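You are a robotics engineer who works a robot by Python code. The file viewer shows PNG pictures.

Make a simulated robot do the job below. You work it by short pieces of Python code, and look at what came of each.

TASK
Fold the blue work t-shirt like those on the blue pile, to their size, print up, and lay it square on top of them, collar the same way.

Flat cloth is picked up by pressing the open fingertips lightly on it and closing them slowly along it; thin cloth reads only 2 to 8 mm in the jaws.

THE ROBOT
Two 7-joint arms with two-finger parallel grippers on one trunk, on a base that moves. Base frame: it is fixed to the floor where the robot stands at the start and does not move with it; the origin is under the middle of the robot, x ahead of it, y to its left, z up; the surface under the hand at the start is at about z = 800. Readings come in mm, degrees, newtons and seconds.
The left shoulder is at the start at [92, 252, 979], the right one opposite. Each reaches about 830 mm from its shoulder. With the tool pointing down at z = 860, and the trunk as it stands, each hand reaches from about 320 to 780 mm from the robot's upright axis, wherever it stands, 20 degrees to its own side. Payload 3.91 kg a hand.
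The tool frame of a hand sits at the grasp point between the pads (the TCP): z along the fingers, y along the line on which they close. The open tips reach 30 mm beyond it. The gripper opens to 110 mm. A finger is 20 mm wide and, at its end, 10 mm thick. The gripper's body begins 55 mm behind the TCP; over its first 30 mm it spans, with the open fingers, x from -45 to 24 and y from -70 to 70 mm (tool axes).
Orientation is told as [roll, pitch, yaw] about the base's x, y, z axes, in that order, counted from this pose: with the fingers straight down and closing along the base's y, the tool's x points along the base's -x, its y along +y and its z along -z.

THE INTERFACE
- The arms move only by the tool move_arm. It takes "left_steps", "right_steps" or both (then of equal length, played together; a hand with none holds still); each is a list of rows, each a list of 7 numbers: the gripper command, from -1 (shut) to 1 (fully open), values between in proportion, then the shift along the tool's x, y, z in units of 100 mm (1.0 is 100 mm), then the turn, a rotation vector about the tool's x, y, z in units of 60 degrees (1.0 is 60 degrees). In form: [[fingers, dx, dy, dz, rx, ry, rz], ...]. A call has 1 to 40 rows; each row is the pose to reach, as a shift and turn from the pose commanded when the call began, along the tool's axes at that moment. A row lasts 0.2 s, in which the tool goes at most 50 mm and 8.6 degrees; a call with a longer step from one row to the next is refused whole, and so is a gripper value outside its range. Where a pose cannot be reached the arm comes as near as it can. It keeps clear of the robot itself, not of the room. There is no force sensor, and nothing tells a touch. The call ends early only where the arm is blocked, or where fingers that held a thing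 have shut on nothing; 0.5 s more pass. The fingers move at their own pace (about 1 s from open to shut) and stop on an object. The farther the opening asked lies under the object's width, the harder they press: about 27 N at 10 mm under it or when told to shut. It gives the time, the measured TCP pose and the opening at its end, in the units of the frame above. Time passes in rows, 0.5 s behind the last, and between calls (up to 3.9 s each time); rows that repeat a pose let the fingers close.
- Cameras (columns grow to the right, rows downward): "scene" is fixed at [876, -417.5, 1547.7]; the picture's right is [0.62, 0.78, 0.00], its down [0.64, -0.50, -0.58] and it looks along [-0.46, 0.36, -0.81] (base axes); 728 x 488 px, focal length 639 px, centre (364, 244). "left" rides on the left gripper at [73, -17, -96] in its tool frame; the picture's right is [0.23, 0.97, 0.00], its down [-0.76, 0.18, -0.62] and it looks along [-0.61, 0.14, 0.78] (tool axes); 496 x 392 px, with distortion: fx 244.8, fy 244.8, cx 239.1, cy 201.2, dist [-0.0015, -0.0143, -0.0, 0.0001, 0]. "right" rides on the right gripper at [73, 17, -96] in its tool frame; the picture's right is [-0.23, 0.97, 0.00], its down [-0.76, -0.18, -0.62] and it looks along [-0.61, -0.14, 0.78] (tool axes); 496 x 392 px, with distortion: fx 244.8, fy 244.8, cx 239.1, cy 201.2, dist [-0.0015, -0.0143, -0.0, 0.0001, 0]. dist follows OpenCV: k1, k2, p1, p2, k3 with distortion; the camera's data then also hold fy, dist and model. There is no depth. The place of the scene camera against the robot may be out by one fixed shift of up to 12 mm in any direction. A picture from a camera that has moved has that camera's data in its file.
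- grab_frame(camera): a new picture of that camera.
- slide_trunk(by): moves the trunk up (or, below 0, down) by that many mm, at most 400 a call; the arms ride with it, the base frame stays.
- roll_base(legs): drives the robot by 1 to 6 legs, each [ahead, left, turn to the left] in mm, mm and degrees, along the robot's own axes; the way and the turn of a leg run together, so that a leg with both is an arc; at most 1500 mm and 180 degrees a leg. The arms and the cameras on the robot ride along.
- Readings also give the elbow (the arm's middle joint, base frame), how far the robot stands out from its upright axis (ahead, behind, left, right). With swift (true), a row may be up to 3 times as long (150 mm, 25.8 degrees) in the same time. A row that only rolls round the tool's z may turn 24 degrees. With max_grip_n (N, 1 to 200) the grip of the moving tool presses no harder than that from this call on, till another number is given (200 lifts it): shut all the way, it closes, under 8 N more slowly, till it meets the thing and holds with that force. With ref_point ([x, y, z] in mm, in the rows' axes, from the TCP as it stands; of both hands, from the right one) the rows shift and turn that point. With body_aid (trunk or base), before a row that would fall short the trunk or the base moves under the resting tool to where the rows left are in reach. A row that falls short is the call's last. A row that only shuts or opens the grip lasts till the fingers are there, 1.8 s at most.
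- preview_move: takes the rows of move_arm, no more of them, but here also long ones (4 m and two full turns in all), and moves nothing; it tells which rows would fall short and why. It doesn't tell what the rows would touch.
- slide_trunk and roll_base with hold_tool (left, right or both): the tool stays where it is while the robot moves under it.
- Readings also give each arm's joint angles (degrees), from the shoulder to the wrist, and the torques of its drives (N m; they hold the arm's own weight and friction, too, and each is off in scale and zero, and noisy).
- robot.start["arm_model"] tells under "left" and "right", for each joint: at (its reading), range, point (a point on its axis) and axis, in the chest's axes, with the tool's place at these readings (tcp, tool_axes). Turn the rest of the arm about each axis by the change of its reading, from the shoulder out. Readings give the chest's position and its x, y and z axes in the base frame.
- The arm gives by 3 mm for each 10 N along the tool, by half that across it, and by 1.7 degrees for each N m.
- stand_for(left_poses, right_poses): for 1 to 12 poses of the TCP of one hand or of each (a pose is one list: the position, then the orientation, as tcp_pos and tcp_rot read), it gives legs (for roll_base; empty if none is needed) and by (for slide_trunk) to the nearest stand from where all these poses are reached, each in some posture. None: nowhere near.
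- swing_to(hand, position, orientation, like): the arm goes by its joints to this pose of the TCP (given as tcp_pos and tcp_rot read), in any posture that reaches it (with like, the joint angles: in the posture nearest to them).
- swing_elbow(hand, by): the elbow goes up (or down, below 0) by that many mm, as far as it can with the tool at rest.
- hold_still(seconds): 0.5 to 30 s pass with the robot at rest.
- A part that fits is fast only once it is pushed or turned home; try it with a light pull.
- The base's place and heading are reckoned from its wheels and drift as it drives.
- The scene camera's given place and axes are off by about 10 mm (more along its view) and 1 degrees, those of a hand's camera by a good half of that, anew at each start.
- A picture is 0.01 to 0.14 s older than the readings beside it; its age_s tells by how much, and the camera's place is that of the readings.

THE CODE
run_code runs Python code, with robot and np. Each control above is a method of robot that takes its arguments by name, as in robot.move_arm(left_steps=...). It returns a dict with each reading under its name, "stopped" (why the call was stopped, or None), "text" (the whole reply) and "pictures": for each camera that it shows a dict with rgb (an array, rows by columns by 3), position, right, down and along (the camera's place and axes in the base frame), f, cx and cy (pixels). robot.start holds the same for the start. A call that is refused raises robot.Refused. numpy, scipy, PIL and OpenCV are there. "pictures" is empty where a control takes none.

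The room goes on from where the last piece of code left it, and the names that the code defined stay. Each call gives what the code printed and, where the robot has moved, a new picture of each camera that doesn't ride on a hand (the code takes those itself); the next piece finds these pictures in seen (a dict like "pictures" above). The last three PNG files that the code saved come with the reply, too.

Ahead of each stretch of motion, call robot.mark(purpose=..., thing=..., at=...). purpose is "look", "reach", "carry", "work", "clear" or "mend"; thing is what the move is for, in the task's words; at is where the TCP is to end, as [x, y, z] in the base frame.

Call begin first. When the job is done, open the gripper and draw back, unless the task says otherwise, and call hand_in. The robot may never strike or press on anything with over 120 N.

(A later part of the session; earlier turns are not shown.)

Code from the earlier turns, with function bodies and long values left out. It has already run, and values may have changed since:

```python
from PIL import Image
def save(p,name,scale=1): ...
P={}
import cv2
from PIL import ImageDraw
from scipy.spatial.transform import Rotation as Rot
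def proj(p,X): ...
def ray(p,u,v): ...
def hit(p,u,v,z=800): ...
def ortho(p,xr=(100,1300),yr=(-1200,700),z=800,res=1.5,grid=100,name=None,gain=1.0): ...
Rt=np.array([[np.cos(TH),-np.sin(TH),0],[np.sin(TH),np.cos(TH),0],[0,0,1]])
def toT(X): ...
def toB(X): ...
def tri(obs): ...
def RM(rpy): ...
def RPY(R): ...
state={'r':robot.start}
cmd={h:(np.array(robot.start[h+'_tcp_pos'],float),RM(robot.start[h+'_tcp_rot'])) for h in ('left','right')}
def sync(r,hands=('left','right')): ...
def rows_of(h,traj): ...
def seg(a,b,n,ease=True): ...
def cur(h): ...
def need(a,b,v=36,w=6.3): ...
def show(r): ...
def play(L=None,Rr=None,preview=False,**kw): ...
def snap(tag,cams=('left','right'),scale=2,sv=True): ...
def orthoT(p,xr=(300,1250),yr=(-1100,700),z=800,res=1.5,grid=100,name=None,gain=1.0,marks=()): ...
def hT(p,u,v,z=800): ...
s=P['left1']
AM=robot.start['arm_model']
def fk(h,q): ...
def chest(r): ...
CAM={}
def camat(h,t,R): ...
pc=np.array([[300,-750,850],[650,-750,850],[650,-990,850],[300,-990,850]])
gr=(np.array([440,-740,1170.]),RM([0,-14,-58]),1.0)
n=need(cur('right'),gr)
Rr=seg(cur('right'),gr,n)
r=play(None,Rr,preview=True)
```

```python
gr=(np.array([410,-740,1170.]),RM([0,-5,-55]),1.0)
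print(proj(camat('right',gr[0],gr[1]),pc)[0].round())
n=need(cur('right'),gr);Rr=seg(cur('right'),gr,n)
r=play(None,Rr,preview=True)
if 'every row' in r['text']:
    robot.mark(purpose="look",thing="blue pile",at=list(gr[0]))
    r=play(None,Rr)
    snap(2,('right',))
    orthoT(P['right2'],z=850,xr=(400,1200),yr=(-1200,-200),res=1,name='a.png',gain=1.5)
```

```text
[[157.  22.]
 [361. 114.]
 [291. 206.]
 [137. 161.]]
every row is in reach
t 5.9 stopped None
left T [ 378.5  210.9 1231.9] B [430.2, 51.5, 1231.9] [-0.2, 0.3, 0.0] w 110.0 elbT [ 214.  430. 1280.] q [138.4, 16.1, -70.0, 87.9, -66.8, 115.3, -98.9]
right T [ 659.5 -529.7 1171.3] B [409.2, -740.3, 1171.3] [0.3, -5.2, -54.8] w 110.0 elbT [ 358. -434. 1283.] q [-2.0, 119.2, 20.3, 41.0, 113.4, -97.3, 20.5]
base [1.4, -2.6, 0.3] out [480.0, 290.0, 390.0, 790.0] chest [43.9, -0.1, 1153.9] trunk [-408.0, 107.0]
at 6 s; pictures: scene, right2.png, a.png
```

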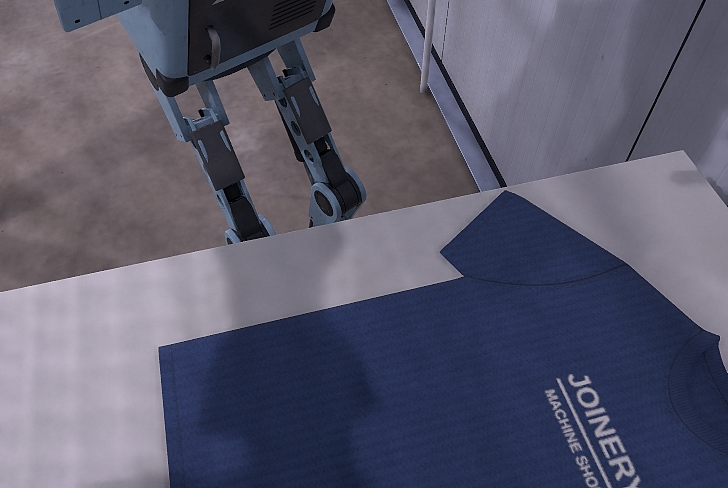

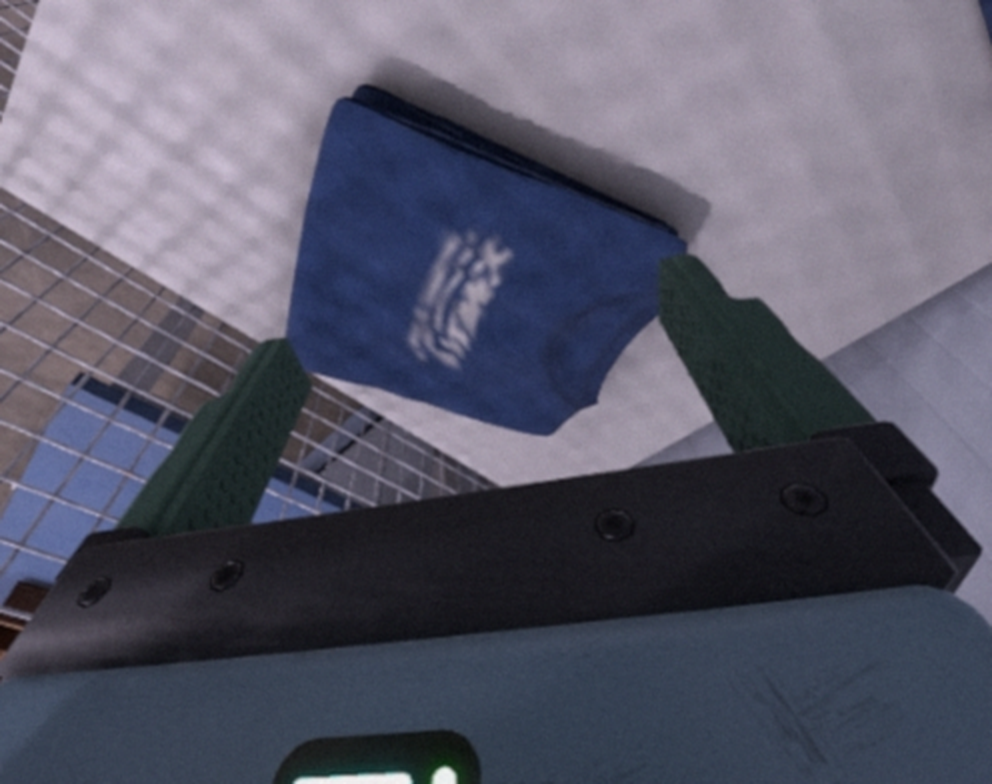

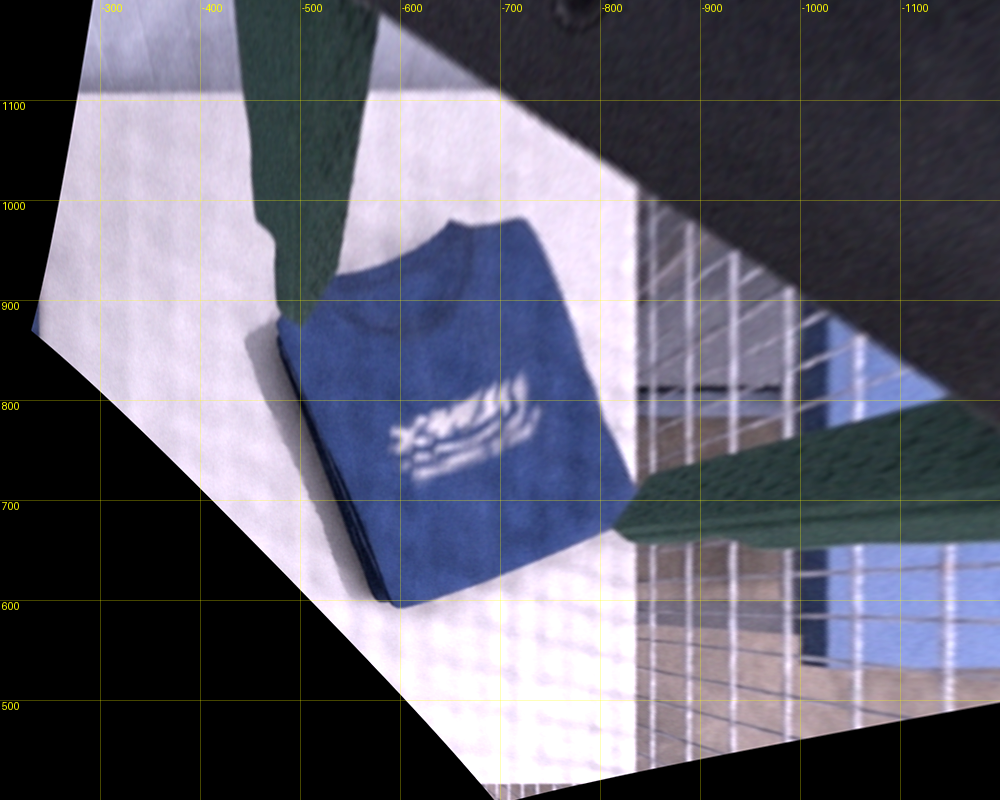

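```python
def avg(c,n=6):
    ps=[robot.grab_frame(camera=c)['pictures'][c] for _ in range(n)]
    p=dict(ps[-1]); p['rgb']=np.mean([q['rgb'].astype(float) for q in ps],0); return p
P['right2']=avg('right');P['left2']=avg('left');P['scene2']=avg('scene')
def zoom(p,box,k=6,name='z.png',gam=0.7,step=10):
    a=np.clip(p['rgb'].astype(float)/255,0,1)**gam*255
    x0,y0,x1,y1=box
    I=Image.fromarray(a.astype('uint8')).crop(box).resize(((x1-x0)*k,(y1-y0)*k),Image.BICUBIC)
    D=ImageDraw.Draw(I,'RGBA')
    for x in range((x0//step+1)*step,x1,step):
        c=(x-x0+.5)*k; D.line([(c,0),(c,6)],fill=(255,255,0)); D.text((c-8,7),str(x),fill=(255,0,0))
    for y in range((y0//step+1)*step,y1,step):
        c=(y-y0+.5)*k; D.line([(0,c),(6,c)],fill=(255,255,0)); D.text((7,c-5),str(y),fill=(255,0,0))
    if name: I.save(name)
    return I
zoom(P['right2'],(130,20,360,230),5,'a.png')
zoom(P['right1'],(0,60,110,230),6,'b.png')
zoom(P['right0'],(0,150,80,270),8,'c.png')
```

```text
at 6 s; pictures: a.png, b.png, c.png
```

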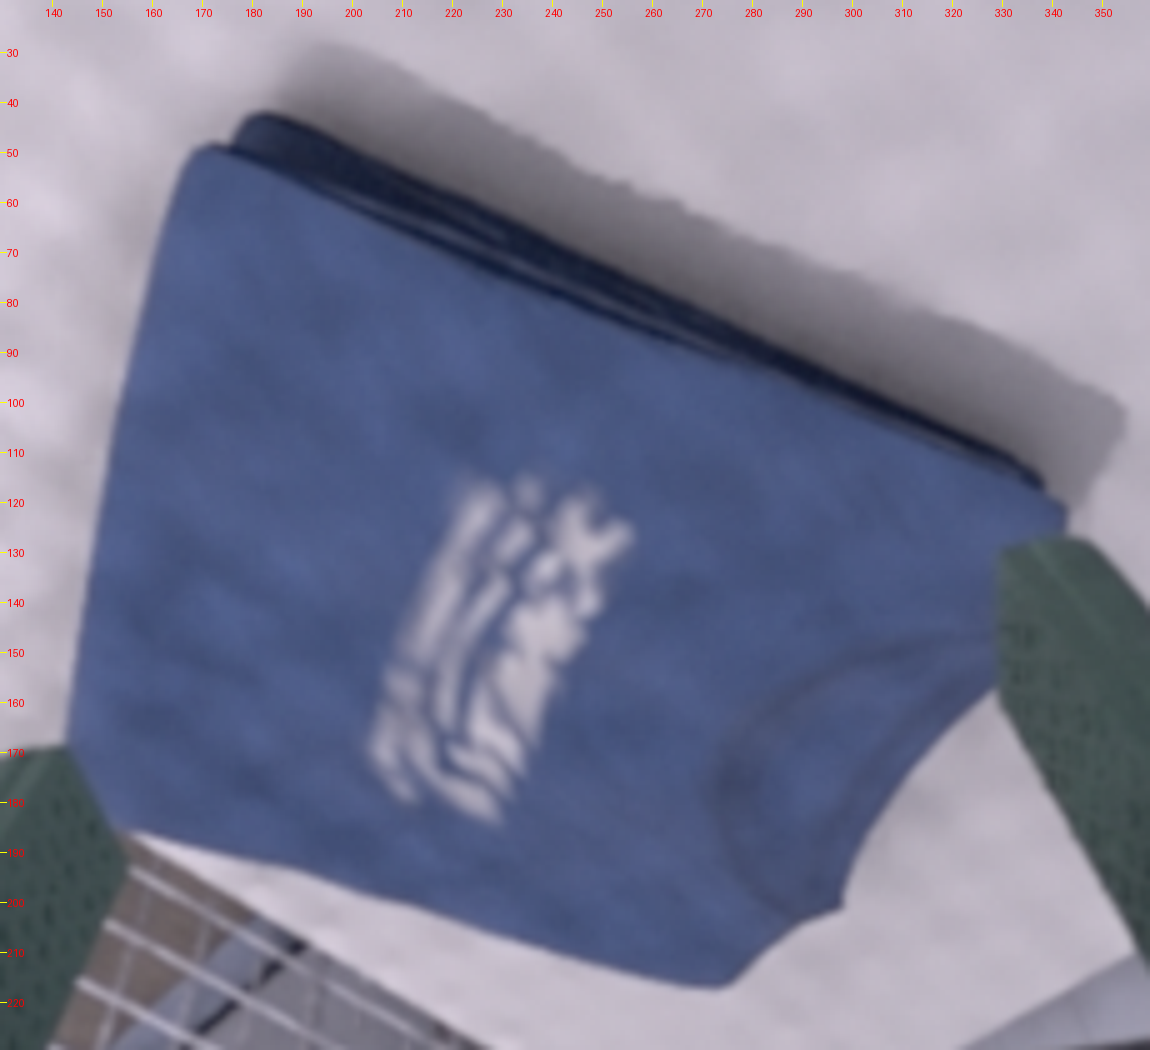

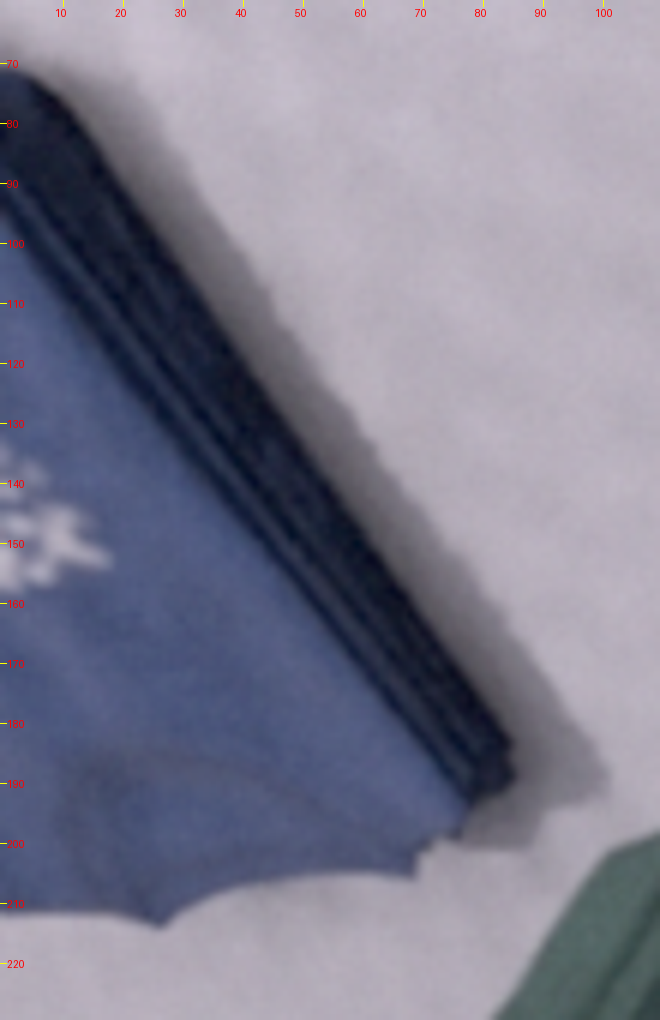

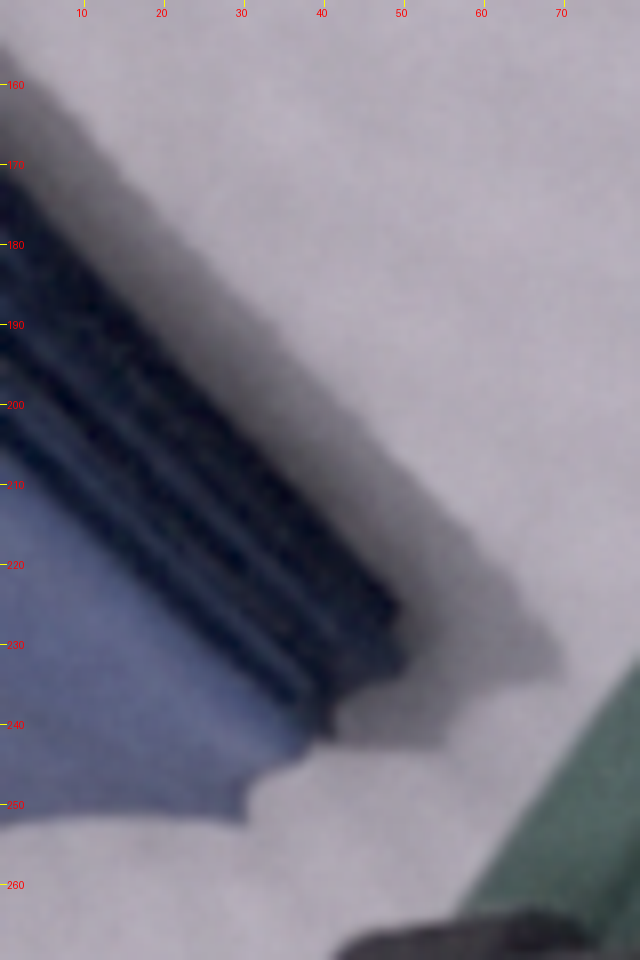

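```python
from scipy.optimize import least_squares
from scipy.ndimage import map_coordinates, gaussian_filter
def corr(p,x):
    q=dict(p); M=np.array([p['right'],p['down'],p['along']]).T
    U,_,Vt=np.linalg.svd(M); M=U@Vt
    q['position']=p['position']+M@x[3:6]
    M2=M@Rot.from_rotvec(np.radians(x[:3])).as_matrix()
    q['right'],q['down'],q['along']=M2.T
    return q
names=['cx','y0','ang','w','yap','x1','y1','x2','y2','xs','ys','xn','yn','tf','tb','tl','tr','tang','z']
g0=dict(cx=774,y0=-204,ang=0,w=249,yap=408,x1=295,y1=388,x2=381,y2=523,xs=210,ys=637,xn=90,yn=679,tf=384,tb=1165,tl=629,tr=-890,tang=0,z=800)
def model(g):
    a=np.radians(g['ang']);A=np.array([[np.cos(a),-np.sin(a)],[np.sin(a),np.cos(a)]])
    f=lambda x,y: toB([*(A@[x,y]+[g['cx'],g['y0']]),g['z']+1.5])
    E=[(f(-g['w'],0),f(g['w'],0))]
    for s in (-1,1):
        v=[f(s*g['w'],0),f(s*g['w'],g['yap']),f(s*g['x1'],g['y1']),f(s*g['x2'],g['y2']),f(s*g['xs'],g['ys']),f(s*g['xn'],g['yn'])]
        E+=list(zip(v[:-1],v[1:]))
    a=np.radians(g['tang']);B=np.array([[np.cos(a),-np.sin(a)],[np.sin(a),np.cos(a)]])
    t=lambda x,y: toB([*(B@[x,y]),g['z']])
    E+=[(t(g['tf'],g['tr']),t(g['tf'],g['tl'])),(t(g['tb'],g['tr']),t(g['tb'],g['tl'])),(t(g['tf'],g['tl']),t(g['tb'],g['tl'])),(t(g['tf'],g['tr']),t(g['tb'],g['tr']))]
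    return E
maskpoly={'left':[(0,220),(65,148),(90,146),(112,122),(138,126),(138,168),(83,252),(358,290),(319,200),(337,170),(358,174),(392,210),(445,290),(496,305),(496,392),(0,392)],
 'right':[(0,330),(40,262),(55,260),(98,196),(128,165),(147,165),(160,192),(133,257),(358,222),(324,158),(324,126),(350,122),(368,144),(386,146),(436,206),(452,208),(496,270),(496,392),(0,392)]}
MASK={}
for h in maskpoly:
    m=np.ones((392,496),'uint8'); cv2.fillPoly(m,[np.array(maskpoly[h],np.int32)],0); MASK[h]=m
views=['left0','left1','right0','right1','right2','scene2']
ci={'left':0,'right':1,'scene':2}
def camname(v): return v.rstrip('0123456789')
def unpack(x): return dict(zip(names,x[:len(names)])),x[len(names):len(names)+18].reshape(3,6),x[len(names)+18:].reshape(-1,6)
def cam_of(v,c,e): return corr(P[v],c[ci[camname(v)]]+e[views.index(v)])
def detect(x,rad,srad):
    g,c,e=unpack(x);obs=[]
    for v in views:
        q=cam_of(v,c,e); im=gaussian_filter(P[v]['rgb'].astype(float)[...,0],0.7);H,W=im.shape
        rr=srad if 'scene' in v else rad
        for k,(a,b) in enumerate(model(g)):
            L=np.linalg.norm(b-a)
            for t in np.linspace(0.15 if L<300 else 0.05,0.85 if L<300 else 0.95,int(np.clip(L/25,4,30))):
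                uv,z=proj(q,np.array([a+(b-a)*t,a+(b-a)*(t+.01)]))
                if z.min()<=0 or not(rr+2<uv[0,0]<W-rr-2 and rr+2<uv[0,1]<H-rr-2): continue
                d=uv[1]-uv[0];d/=np.linalg.norm(d);n=np.array([-d[1],d[0]])
                ss=np.arange(-rr,rr+.01,.25);pts=uv[0]+ss[:,None]*n
                if camname(v) in MASK and MASK[camname(v)][pts[:,1].astype(int),pts[:,0].astype(int)].min()==0: continue
                pr=np.mean([map_coordinates(im,(pts+j*d).T[::-1],order=1) for j in (-1,0,1)],0); gr_=np.abs(np.gradient(pr))
                i=gr_.argmax()
                if gr_[i]<(3 if k<11 else 1.3) or i<2 or i>len(ss)-3: continue
                w=np.clip(gr_-0.5*gr_[i],0,None)*(np.abs(ss-ss[i])<2); s0=(w*ss).sum()/w.sum()
                obs.append((v,k,uv[0]+s0*n))
    return obs
def und(p,uv):
    q=dict(p,right=np.array([1.,0,0]),down=np.array([0,1.,0]),along=np.array([0,0,1.])); d=ray(q,*uv); return d/d[2]
def solve(x,obs):
    O={v:(np.array([o[1] for o in obs if o[0]==v]),np.array([und(P[v],o[2]) for o in obs if o[0]==v])) for v in views}
    def res(x):
        g,c,e=unpack(x);E=np.array(model(g));out=[]
        for v in views:
            k,d=O[v]
            if len(k)==0: continue
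            q=cam_of(v,c,e);M=np.array([q['right'],q['down'],q['along']])
            n=np.cross(E[k,0]-q['position'],E[k,1]-q['position'])@M.T
            out.append((n*d).sum(1)/np.linalg.norm(n[:,:2],axis=1)*q['f']/0.6)
        out+=[(c/np.array([[.5]*3+[4]*3]*2+[[1]*3+[12]*3])).ravel(),(e/np.array([.15]*3+[1.5]*3)).ravel(),[(g['z']-800)/15]]
        return np.concatenate(out)
    s=least_squares(res,x,loss='soft_l1',f_scale=1.5); return s
x=np.concatenate([[g0[n] for n in names],np.zeros(18+6*len(views))]).astype(float)
for rad,srad in((6,20),(4,8),(3,4)):
    obs=detect(x,rad,srad); s=solve(x,obs); x=s.x
    print(len(obs),np.sqrt(np.mean(s.fun**2)))
g,c,e=unpack(x); print({k:round(v,1) for k,v in g.items()}); print(c.round(2)); print(e.round(2))
print(np.sqrt(np.diag(np.linalg.inv(s.jac.T@s.jac)))[:len(names)].round(1))
X,er=tri([(cam_of('right1',c,e),(26.3,214)),(cam_of('right2',c,e),(298.3,201.3))]);print(toT(X),er)
X,er=tri([(cam_of('right1',c,e),(68.7,206)),(cam_of('right0',c,e),(30.3,252.7))]);print(toT(X),er)
X,er=tri([(cam_of('right1',c,e),(18,153)),(cam_of('right2',c,e),(256,126.5))]);print(toT(X),er)
```

```text
325 0.6743113914721518
323 0.606497021734915
308 0.5445844249074175
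{'cx': np.float64(773.8), 'y0': np.float64(-212.2), 'ang': np.float64(-0.0), 'w': np.float64(248.8), 'yap': np.float64(417.2), 'x1': np.float64(296.9), 'y1': np.float64(396.8), 'x2': np.float64(384.6), 'y2': np.float64(537.8), 'xs': np.float64(-3314.8), 'ys': np.float64(2824.5), 'xn': np.float64(-13434.5), 'yn': np.float64(5613.6), 'tf': np.float64(383.4), 'tb': np.float64(1172.6), 'tl': np.float64(630.3), 'tr': np.float64(-888.9), 'tang': np.float64(0.0), 'z': np.float64(800.3)}
[[-0.31  0.32  0.19  0.73 -2.89  7.82]
 [ 0.01 -0.25 -0.02 -2.07  5.01 -9.19]
 [ 1.13 -0.73 -0.7  -0.78  2.14  9.71]]
[[-0.02 -0.04  0.01  0.71  0.13 -0.13]
 [-0.01  0.06  0.01 -0.6  -0.51  0.85]
 [-0.03 -0.    0.    0.01  0.26 -0.11]
 [-0.05 -0.01  0.03 -0.19  0.66 -0.91]
 [ 0.09 -0.01 -0.03 -0.1  -0.36  0.25]
 [ 0.02 -0.01 -0.01 -0.01  0.03  0.13]]
Traceback (most recent call last):
  File "code10", line 73, in <module>
    print(np.sqrt(np.diag(np.linalg.inv(s.jac.T@s.jac)))[:len(names)].round(1))
                          ~~~~~~~~~~~~~^^^^^^^^^^^^^^^
numpy.linalg.LinAlgError: Singular matrix
at 6 s; pictures: none, as the robot has not moved
```

```python
g0.update(y0=-212,yap=417,y1=397,x2=384,y2=538,ys=648,yn=690,xs=208,xn=95)
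def solve(x,obs):
    O={v:(np.array([o[1] for o in obs if o[0]==v]),np.array([und(P[v],o[2]) for o in obs if o[0]==v])) for v in views}
    def res(x):
        g,c,e=unpack(x);E=np.array(model(g));out=[]
        for v in views:
            k,d=O[v]
            if len(k)==0: continue
            q=cam_of(v,c,e);M=np.array([q['right'],q['down'],q['along']])
            n=np.cross(E[k,0]-q['position'],E[k,1]-q['position'])@M.T
            out.append((n*d).sum(1)/np.linalg.norm(n[:,:2],axis=1)*q['f']/0.6)
        out+=[(c/np.array([[.5]*3+[4]*3]*2+[[1]*3+[12]*3])).ravel(),(e/np.array([.15]*3+[1.5]*3)).ravel(),[(g['z']-800)/15,(g['xn']-95)/.3,(g['xs']-208)/3]]
        return np.concatenate(out)
    return least_squares(res,x,loss='soft_l1',f_scale=1.5)
x[:len(names)]=[g0[n] for n in names]
for rad,srad in((5,10),(3,4)):
    obs=detect(x,rad,srad); s=solve(x,obs); x=s.x
    print(len(obs),np.sqrt(np.mean(s.fun**2)))
g,c,e=unpack(x); print({k:float(round(v,1)) for k,v in g.items()}); print(c.round(2))
print(np.sqrt(np.diag(np.linalg.pinv(s.jac.T@s.jac)))[:len(names)].round(1))
for o in ([('right1',(26.3,214)),('right2',(298.3,201.3))],[('right1',(68.7,206)),('right0',(30.3,252.7))],[('right1',(18,153)),('right2',(256,126.5))]):
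    X,er=tri([(cam_of(v,c,e),uv) for v,uv in o]);print(toT(X),er)
print('neck',hT(cam_of('left1',c,e),253,224,802),hT(cam_of('left1',c,e),223.5,252.5,802),hT(cam_of('scene2',c,e),720,337,802))
CC=c.copy()
def fix(p,cam): return corr(p,CC[ci[cam]])
q=cam_of('right2',c,e)
for z in (840,850,860):
    A={n:toB(hT(q,*uv,z)).round(0)[:2] for n,uv in dict(l1=(176,50.5),l2=(280,92),l3=(342,120),b1=(164,57),b2=(143,167),r1=(156,186),r2=(270,217),n=(298.3,201.3),sh=(276,216.5)).items()}
    print(z,A)
ortho(q,xr=(200,750),yr=(-1100,-650),z=850,res=0.6,grid=50,name='a.png',gain=1.5)
ortho(cam_of('right1',c,e),xr=(200,750),yr=(-1100,-650),z=850,res=0.6,grid=50,name='b.png',gain=1.5)
```

```text
324 0.6078838888366158
327 0.4975848207523196
{'cx': 772.5, 'y0': -213.0, 'ang': -0.0, 'w': 247.7, 'yap': 416.1, 'x1': 295.7, 'y1': 395.8, 'x2': 383.1, 'y2': 536.3, 'xs': 209.1, 'ys': 643.4, 'xn': 95.0, 'yn': 684.4, 'tf': 383.6, 'tb': 1170.8, 'tl': 626.1, 'tr': -888.3, 'tang': -0.0, 'z': 801.1}
[[-0.26  0.11  0.13  0.9  -3.26  8.14]
 [ 0.11 -0.33 -0.03 -2.22  5.61 -8.61]
 [ 1.02 -0.91 -0.7   0.74  0.19 10.75]]
[4.7 4.4 0.3 1.9 3.2 2.3 3.  2.9 4.1 2.5 5.4 0.3 5.3 4.3 7.3 6.6 5.2 0.3
 5.8]
[ 978.70378615 -654.3171332   851.23313521] [1.6242836303822286, 1.624283630382413]
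[ 931.68623656 -526.47004815  842.65728617] [0.36137320236810455, 0.3613732023681584]
[ 765.26636589 -592.61749588  858.37194239] [1.4672521745955729, 1.4672521745956728]
neck [697.  490.5 802. ] [852.5 490.  802. ] [698.9 489.3 802. ]
840 {'l1': array([ 324., -778.]), 'l2': array([ 502., -774.]), 'l3': array([ 633., -777.]), 'b1': array([ 309., -794.]), 'b2': array([  305., -1017.]), 'r1': array([  339., -1060.]), 'r2': array([  628., -1061.]), 'n': array([ 667., -986.]), 'sh': array([  641., -1053.])}
850 {'l1': array([ 325., -775.]), 'l2': array([ 499., -772.]), 'l3': array([ 627., -774.]), 'b1': array([ 310., -791.]), 'b2': array([  307., -1009.]), 'r1': array([  339., -1050.]), 'r2': array([  622., -1051.]), 'n': array([ 660., -979.]), 'sh': array([  635., -1044.])}
860 {'l1': array([ 326., -773.]), 'l2': array([ 496., -769.]), 'l3': array([ 621., -771.]), 'b1': array([ 312., -788.]), 'b2': array([  308., -1000.]), 'r1': array([  340., -1041.]), 'r2': array([  616., -1042.]), 'n': array([ 653., -971.]), 'sh': array([  629., -1035.])}
at 6 s; pictures: a.png, b.png
```

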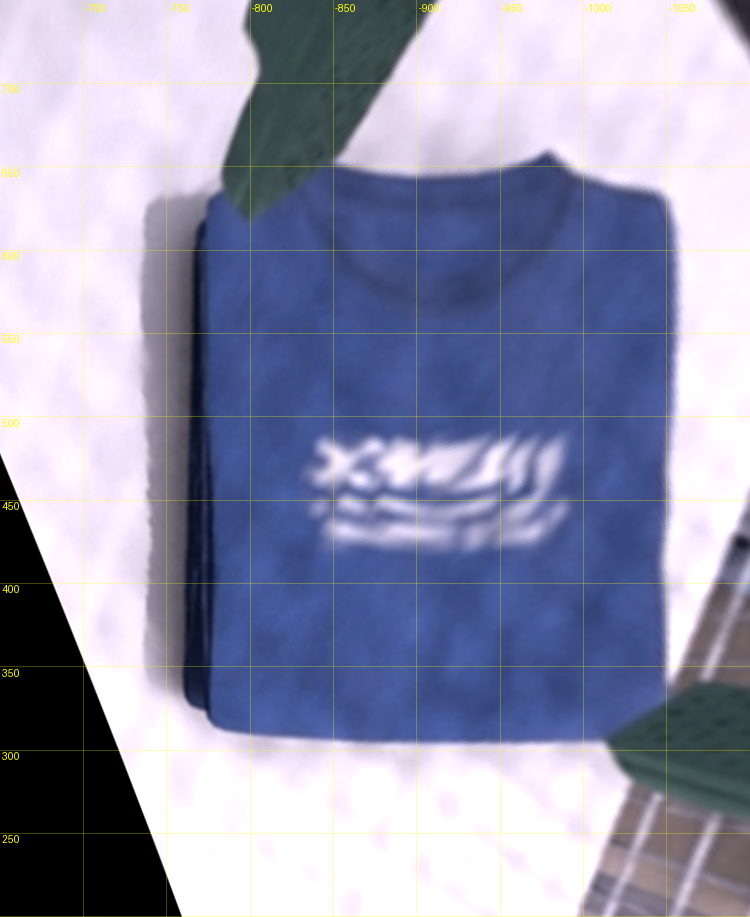

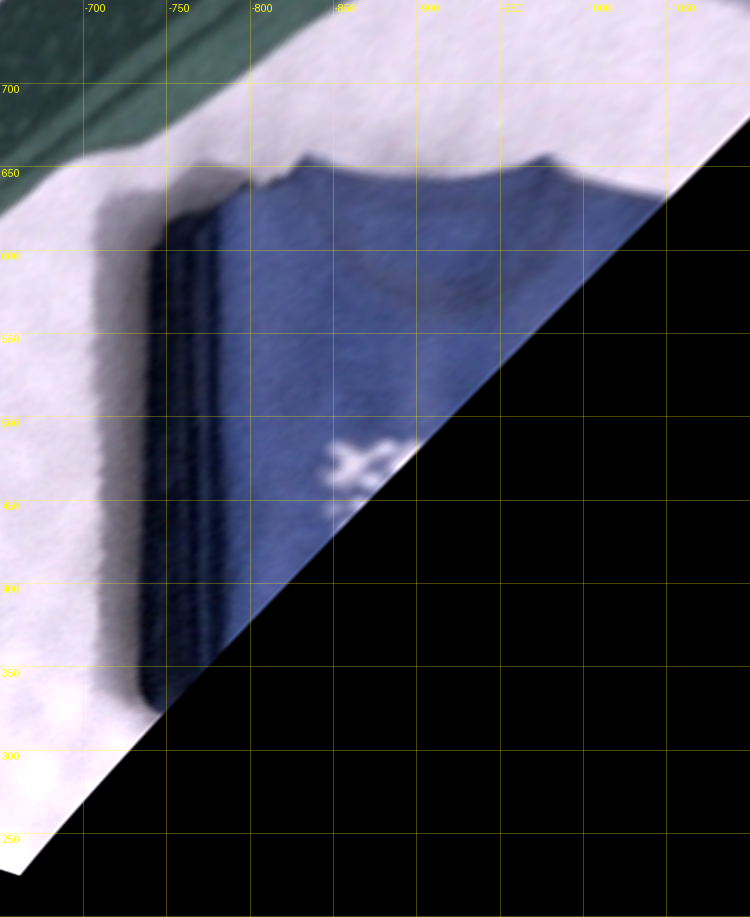

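```python
zoom(P['scene2'],(110,0,410,260),4,'a.png',gam=0.6,step=20)
q=fix(P['scene2'],'scene')
def hity(p,u,v,y):
    d=ray(p,u,v);t=(y-p['position'][1])/d[1];return (p['position']+t*d).round(0)
for n,uv in dict(kneeL=(335,195),kneeR=(247,235),hipL=(295,75),hipR=(208,125),chestR=(178,90),chestL=(326,15)).items():
    print(n,[hity(q,*uv,y) for y in ((50,80,120,150) if 'L' in n else (-50,-80,-120,-150))])
```

```text
kneeL [array([155.,  50., 556.]), array([108.,  80., 492.]), array([ 47., 120., 407.]), array([  0., 150., 344.])]
kneeR [array([-126.,  -50.,  209.]), array([-43., -80., 319.]), array([  66., -120.,  466.]), array([ 149., -150.,  575.])]
hipL [array([ 47.,  50., 789.]), array([ -6.,  80., 741.]), array([-77., 120., 676.]), array([-131.,  150.,  627.])]
hipR [array([-197.,  -50.,  544.]), array([-108.,  -80.,  626.]), array([   9., -120.,  736.]), array([  98., -150.,  818.])]
chestR [array([-339.,  -50.,  549.]), array([-239.,  -80.,  631.]), array([-105., -120.,  740.]), array([  -5., -150.,  822.])]
chestL [array([162.,  50., 973.]), array([116.,  80., 937.]), array([ 55., 120., 888.]), array([  9., 150., 851.])]
at 6 s; pictures: a.png
```

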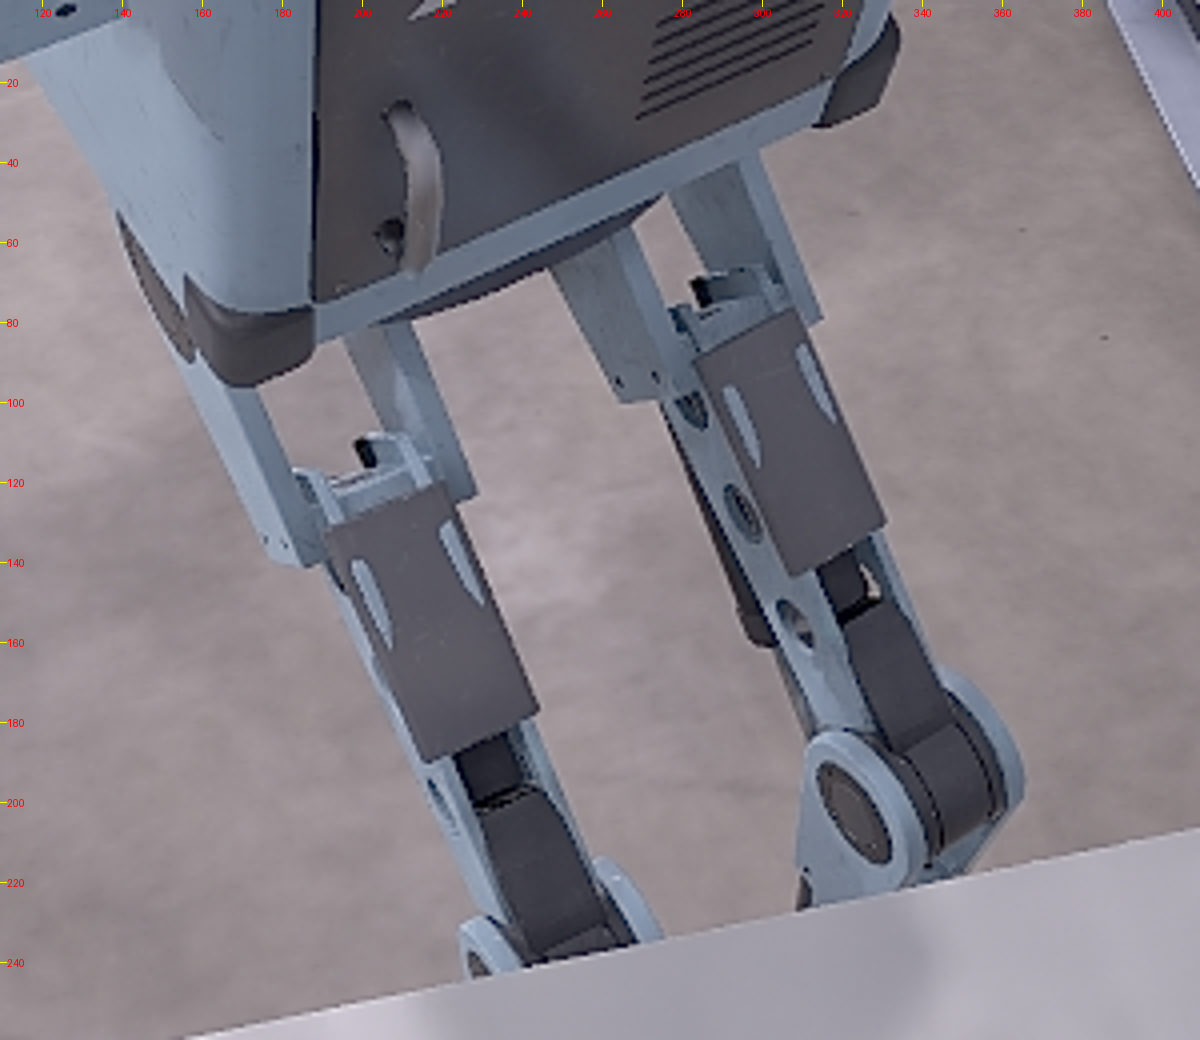

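```python
robot.mark(purpose="reach",thing="blue work t-shirt",at=list(toB([634,-188,900])))
r=robot.roll_base(legs=[[142,5,-22.6]]); sync(r); show(r); print(r['text'][:200])
snap(3)
```

```text
t 7.8 stopped None
left T [ 568.5   89.7 1232. ] B [560.0, -132.7, 1232.0] [-0.3, 0.1, -21.5] w 110.0 elbT [ 495.  354. 1280.] q [138.4, 16.2, -69.9, 88.0, -66.9, 115.2, -98.9]
right T [ 558.2 -702.7 1171.2] B [249.8, -862.0, 1171.2] [0.2, -5.2, -76.3] w 110.0 elbT [ 312. -503. 1283.] q [-1.8, 119.1, 20.2, 41.3, 113.3, -97.2, 20.6]
base [142.0, -24.9, -21.5] out [480.0, 290.0, 390.0, 790.0] chest [181.7, -39.4, 1153.9] trunk [-408.0, 106.0]
t: 7.8
left_tcp_pos: [560.0, -132.7, 1232.0]
left_tcp_rot: [-0.3, 0.1, -21.5]
left_gripper_width: 110.0
left_joint angles: [138.4, 16.2, -69.9, 88.0, -66.9, 115.2, -98.9]
left_joint torques: [16.61, 0
at 8 s; pictures: scene, left3.png, right3.png
```

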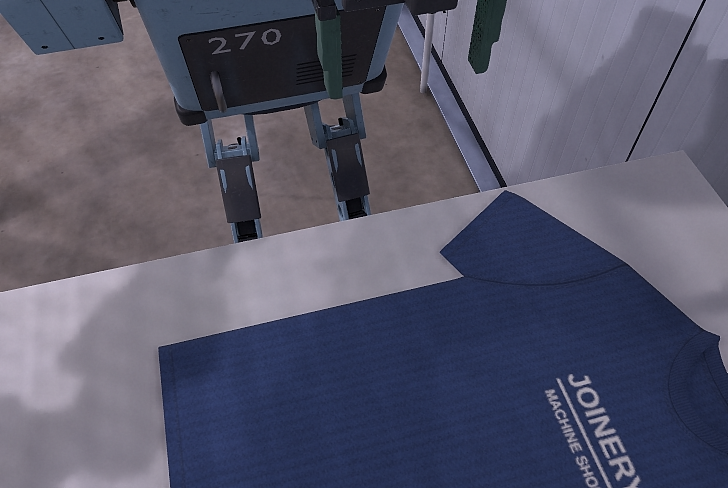

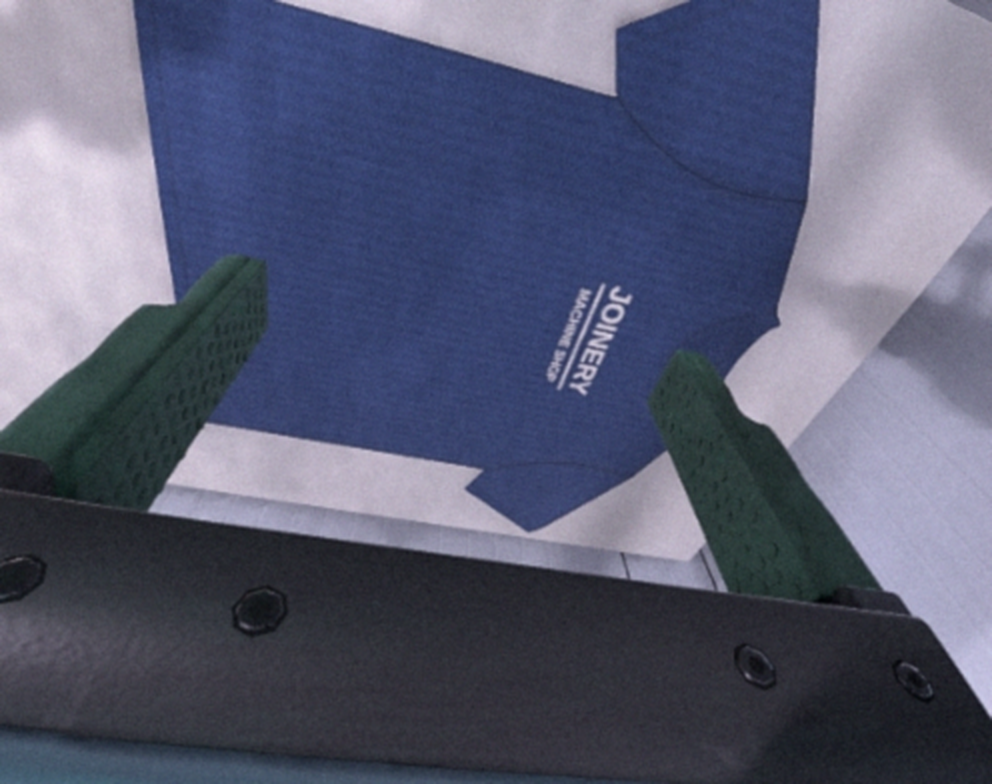

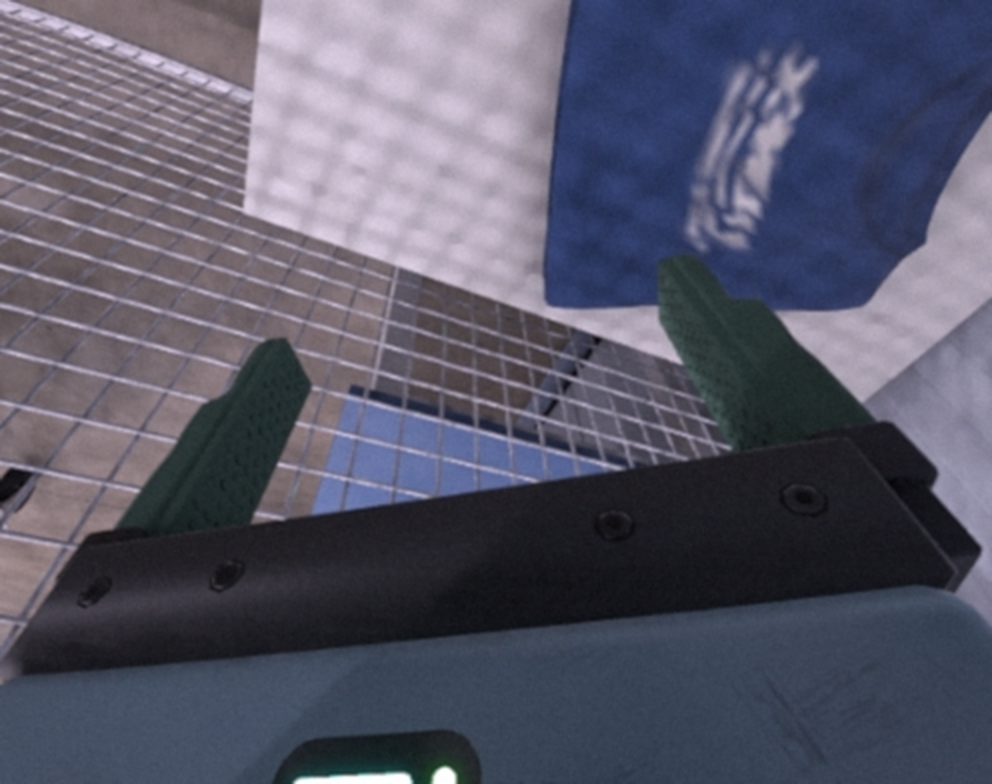

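```python
qr=fix(P['right3'],'right'); ql=fix(P['left3'],'left')
for uv in ((3,5),(120,48)):
    print('fence foot',hT(qr,*uv,0),hT(qr,*uv,60))
print('table corner',hT(qr,122,105,801))
print('pile',[hT(qr,*uv,850) for uv in ((273,152),(434,152),(464,121))], toT([660,-979,850]))
print('shirt',[hT(ql,*uv,802) for uv in ((308.5,48.5),(308,14.5),(403,101),(389.5,162),(264.5,265.5),(232.5,244.5),(241,234))])
print('model',[toT(e_[1]).round(0) for e_ in model(g)[1:11]])
def TP(X,Y,Z,yaw,tilt=0,g=1.0,tiltY=0):
    # table-frame pose; tilt>0 : fingers point toward +X (wrist toward robot)
    R=Rt@Rot.from_euler('x',tiltY,degrees=True).as_matrix()@Rot.from_euler('y',-tilt,degrees=True).as_matrix()@RM([0,0,yaw])
    return (toB([X,Y,Z]),R,g)
def tip(X,Y,Z,yaw,tilt=0,g=1.0,tiltY=0):
    p,R,g=TP(X,Y,Z,yaw,tilt,g,tiltY); return (p-30*R[:,2],R,g)
def G(w): return w/55-1
def chain(start,pts,ns):
    out=[];a=start
    for b,n in zip(pts,ns): out+=seg(a,b,n,ease=False); a=b
    return out
for yl,yr in ((-90,90),(90,-90)):
    L=chain(cur('left'),[tip(634,425,900,yl),tip(634,425,800,yl),tip(720,425,1040,yl),tip(520,425,812,yl,25),tip(770,425,900,yl),tip(770,425,800,yl),tip(530,425,1030,yl),tip(740,425,812,yl,-15)],[8,1,3,3,3,1,3,3])
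    Rr=chain(cur('right'),[tip(634,-188,900,yr),tip(634,-188,800,yr),tip(720,-188,1040,yr),tip(520,-188,812,yr,25),tip(770,-188,900,yr),tip(770,-188,800,yr),tip(530,-188,1030,yr),tip(740,-188,812,yr,-15)],[8,1,3,3,3,1,3,3])
    print(yl,yr); r=play(L,Rr,preview=True)
print({k:v for k,v in r.items() if k not in('pictures',)})
```

```text
fence foot [ -321.  -1061.4     0. ] [ -281.2 -1040.9    60. ]
fence foot [  150.1 -1053.8     0. ] [  167.6 -1033.6    60. ]
table corner [ 395.4 -882.2  801. ]
pile [array([ 692.8, -841.1,  850. ]), array([ 997.8, -716.8,  850. ]), array([ 991.9, -646.4,  850. ])] [ 982.12599431 -655.33924901  850.        ]
shirt [array([525.5, 209.7, 802. ]), array([479.3, 188.7, 802. ]), array([563.4, 435.7, 802. ]), array([695.3, 495.1, 802. ]), array([1153.1,  325.2,  802. ]), array([1074.8,  194.6,  802. ]), array([1022.2,  209. ,  802. ])]
model [array([525., 203., 803.]), array([477., 183., 803.]), array([390., 324., 803.]), array([564., 431., 803.]), array([678., 471., 803.]), array([1020.,  203.,  803.]), array([1068.,  183.,  803.]), array([1156.,  323.,  803.]), array([982., 430., 803.]), array([868., 471., 803.])]
-90 90
left hand would fall short: row 5, 6, 7, 8, 9, 10, 11, 12, 13, 14, 15, 16, 17, 18, 19, 20, 21, 22, 23, 24, 25 (row 5: joint 6, 7 at its end (1 is at the shoulder); short by 18.0 mm and 4.0 degrees; another posture of the arm reaches the last pose; with body_aid the robot looks for a place from which the rows are in reach)
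right hand would fall short: row 18, 19, 20, 25 (row 18: joint 1, 2 at its end (1 is at the shoulder); short by 18.0 mm and 2.0 degrees; another posture of the arm reaches the last pose; with body_aid the robot looks for a place from which the rows are in reach)
90 -90
right hand would fall short: row 15, 16, 18, 19, 20, 25 (row 15: joint 1, 7 at its end (1 is at the shoulder); short by 76.0 mm and 7.0 degrees; another posture of the arm reaches the last pose; with body_aid the robot looks for a place from which the rows are in reach)
{'stopped': None, 'text': 'right hand would fall short: row 15, 16, 18, 19, 20, 25 (row 15: joint 1, 7 at its end (1 is at the shoulder); short by 76.0 mm and 7.0 degrees; another posture of the arm reaches the last pose; with body_aid the robot looks for a place from which the rows are in reach)', 'right hand would fall short': 'row 15, 16, 18, 19, 20, 25 (row 15: joint 1, 7 at its end (1 is at the shoulder); short by 76.0 mm and 7.0 degrees; another posture of the arm reaches the last pose; with body_aid the robot looks for a place from which the rows are in reach)'}
at 8 s; pictures: scene
```

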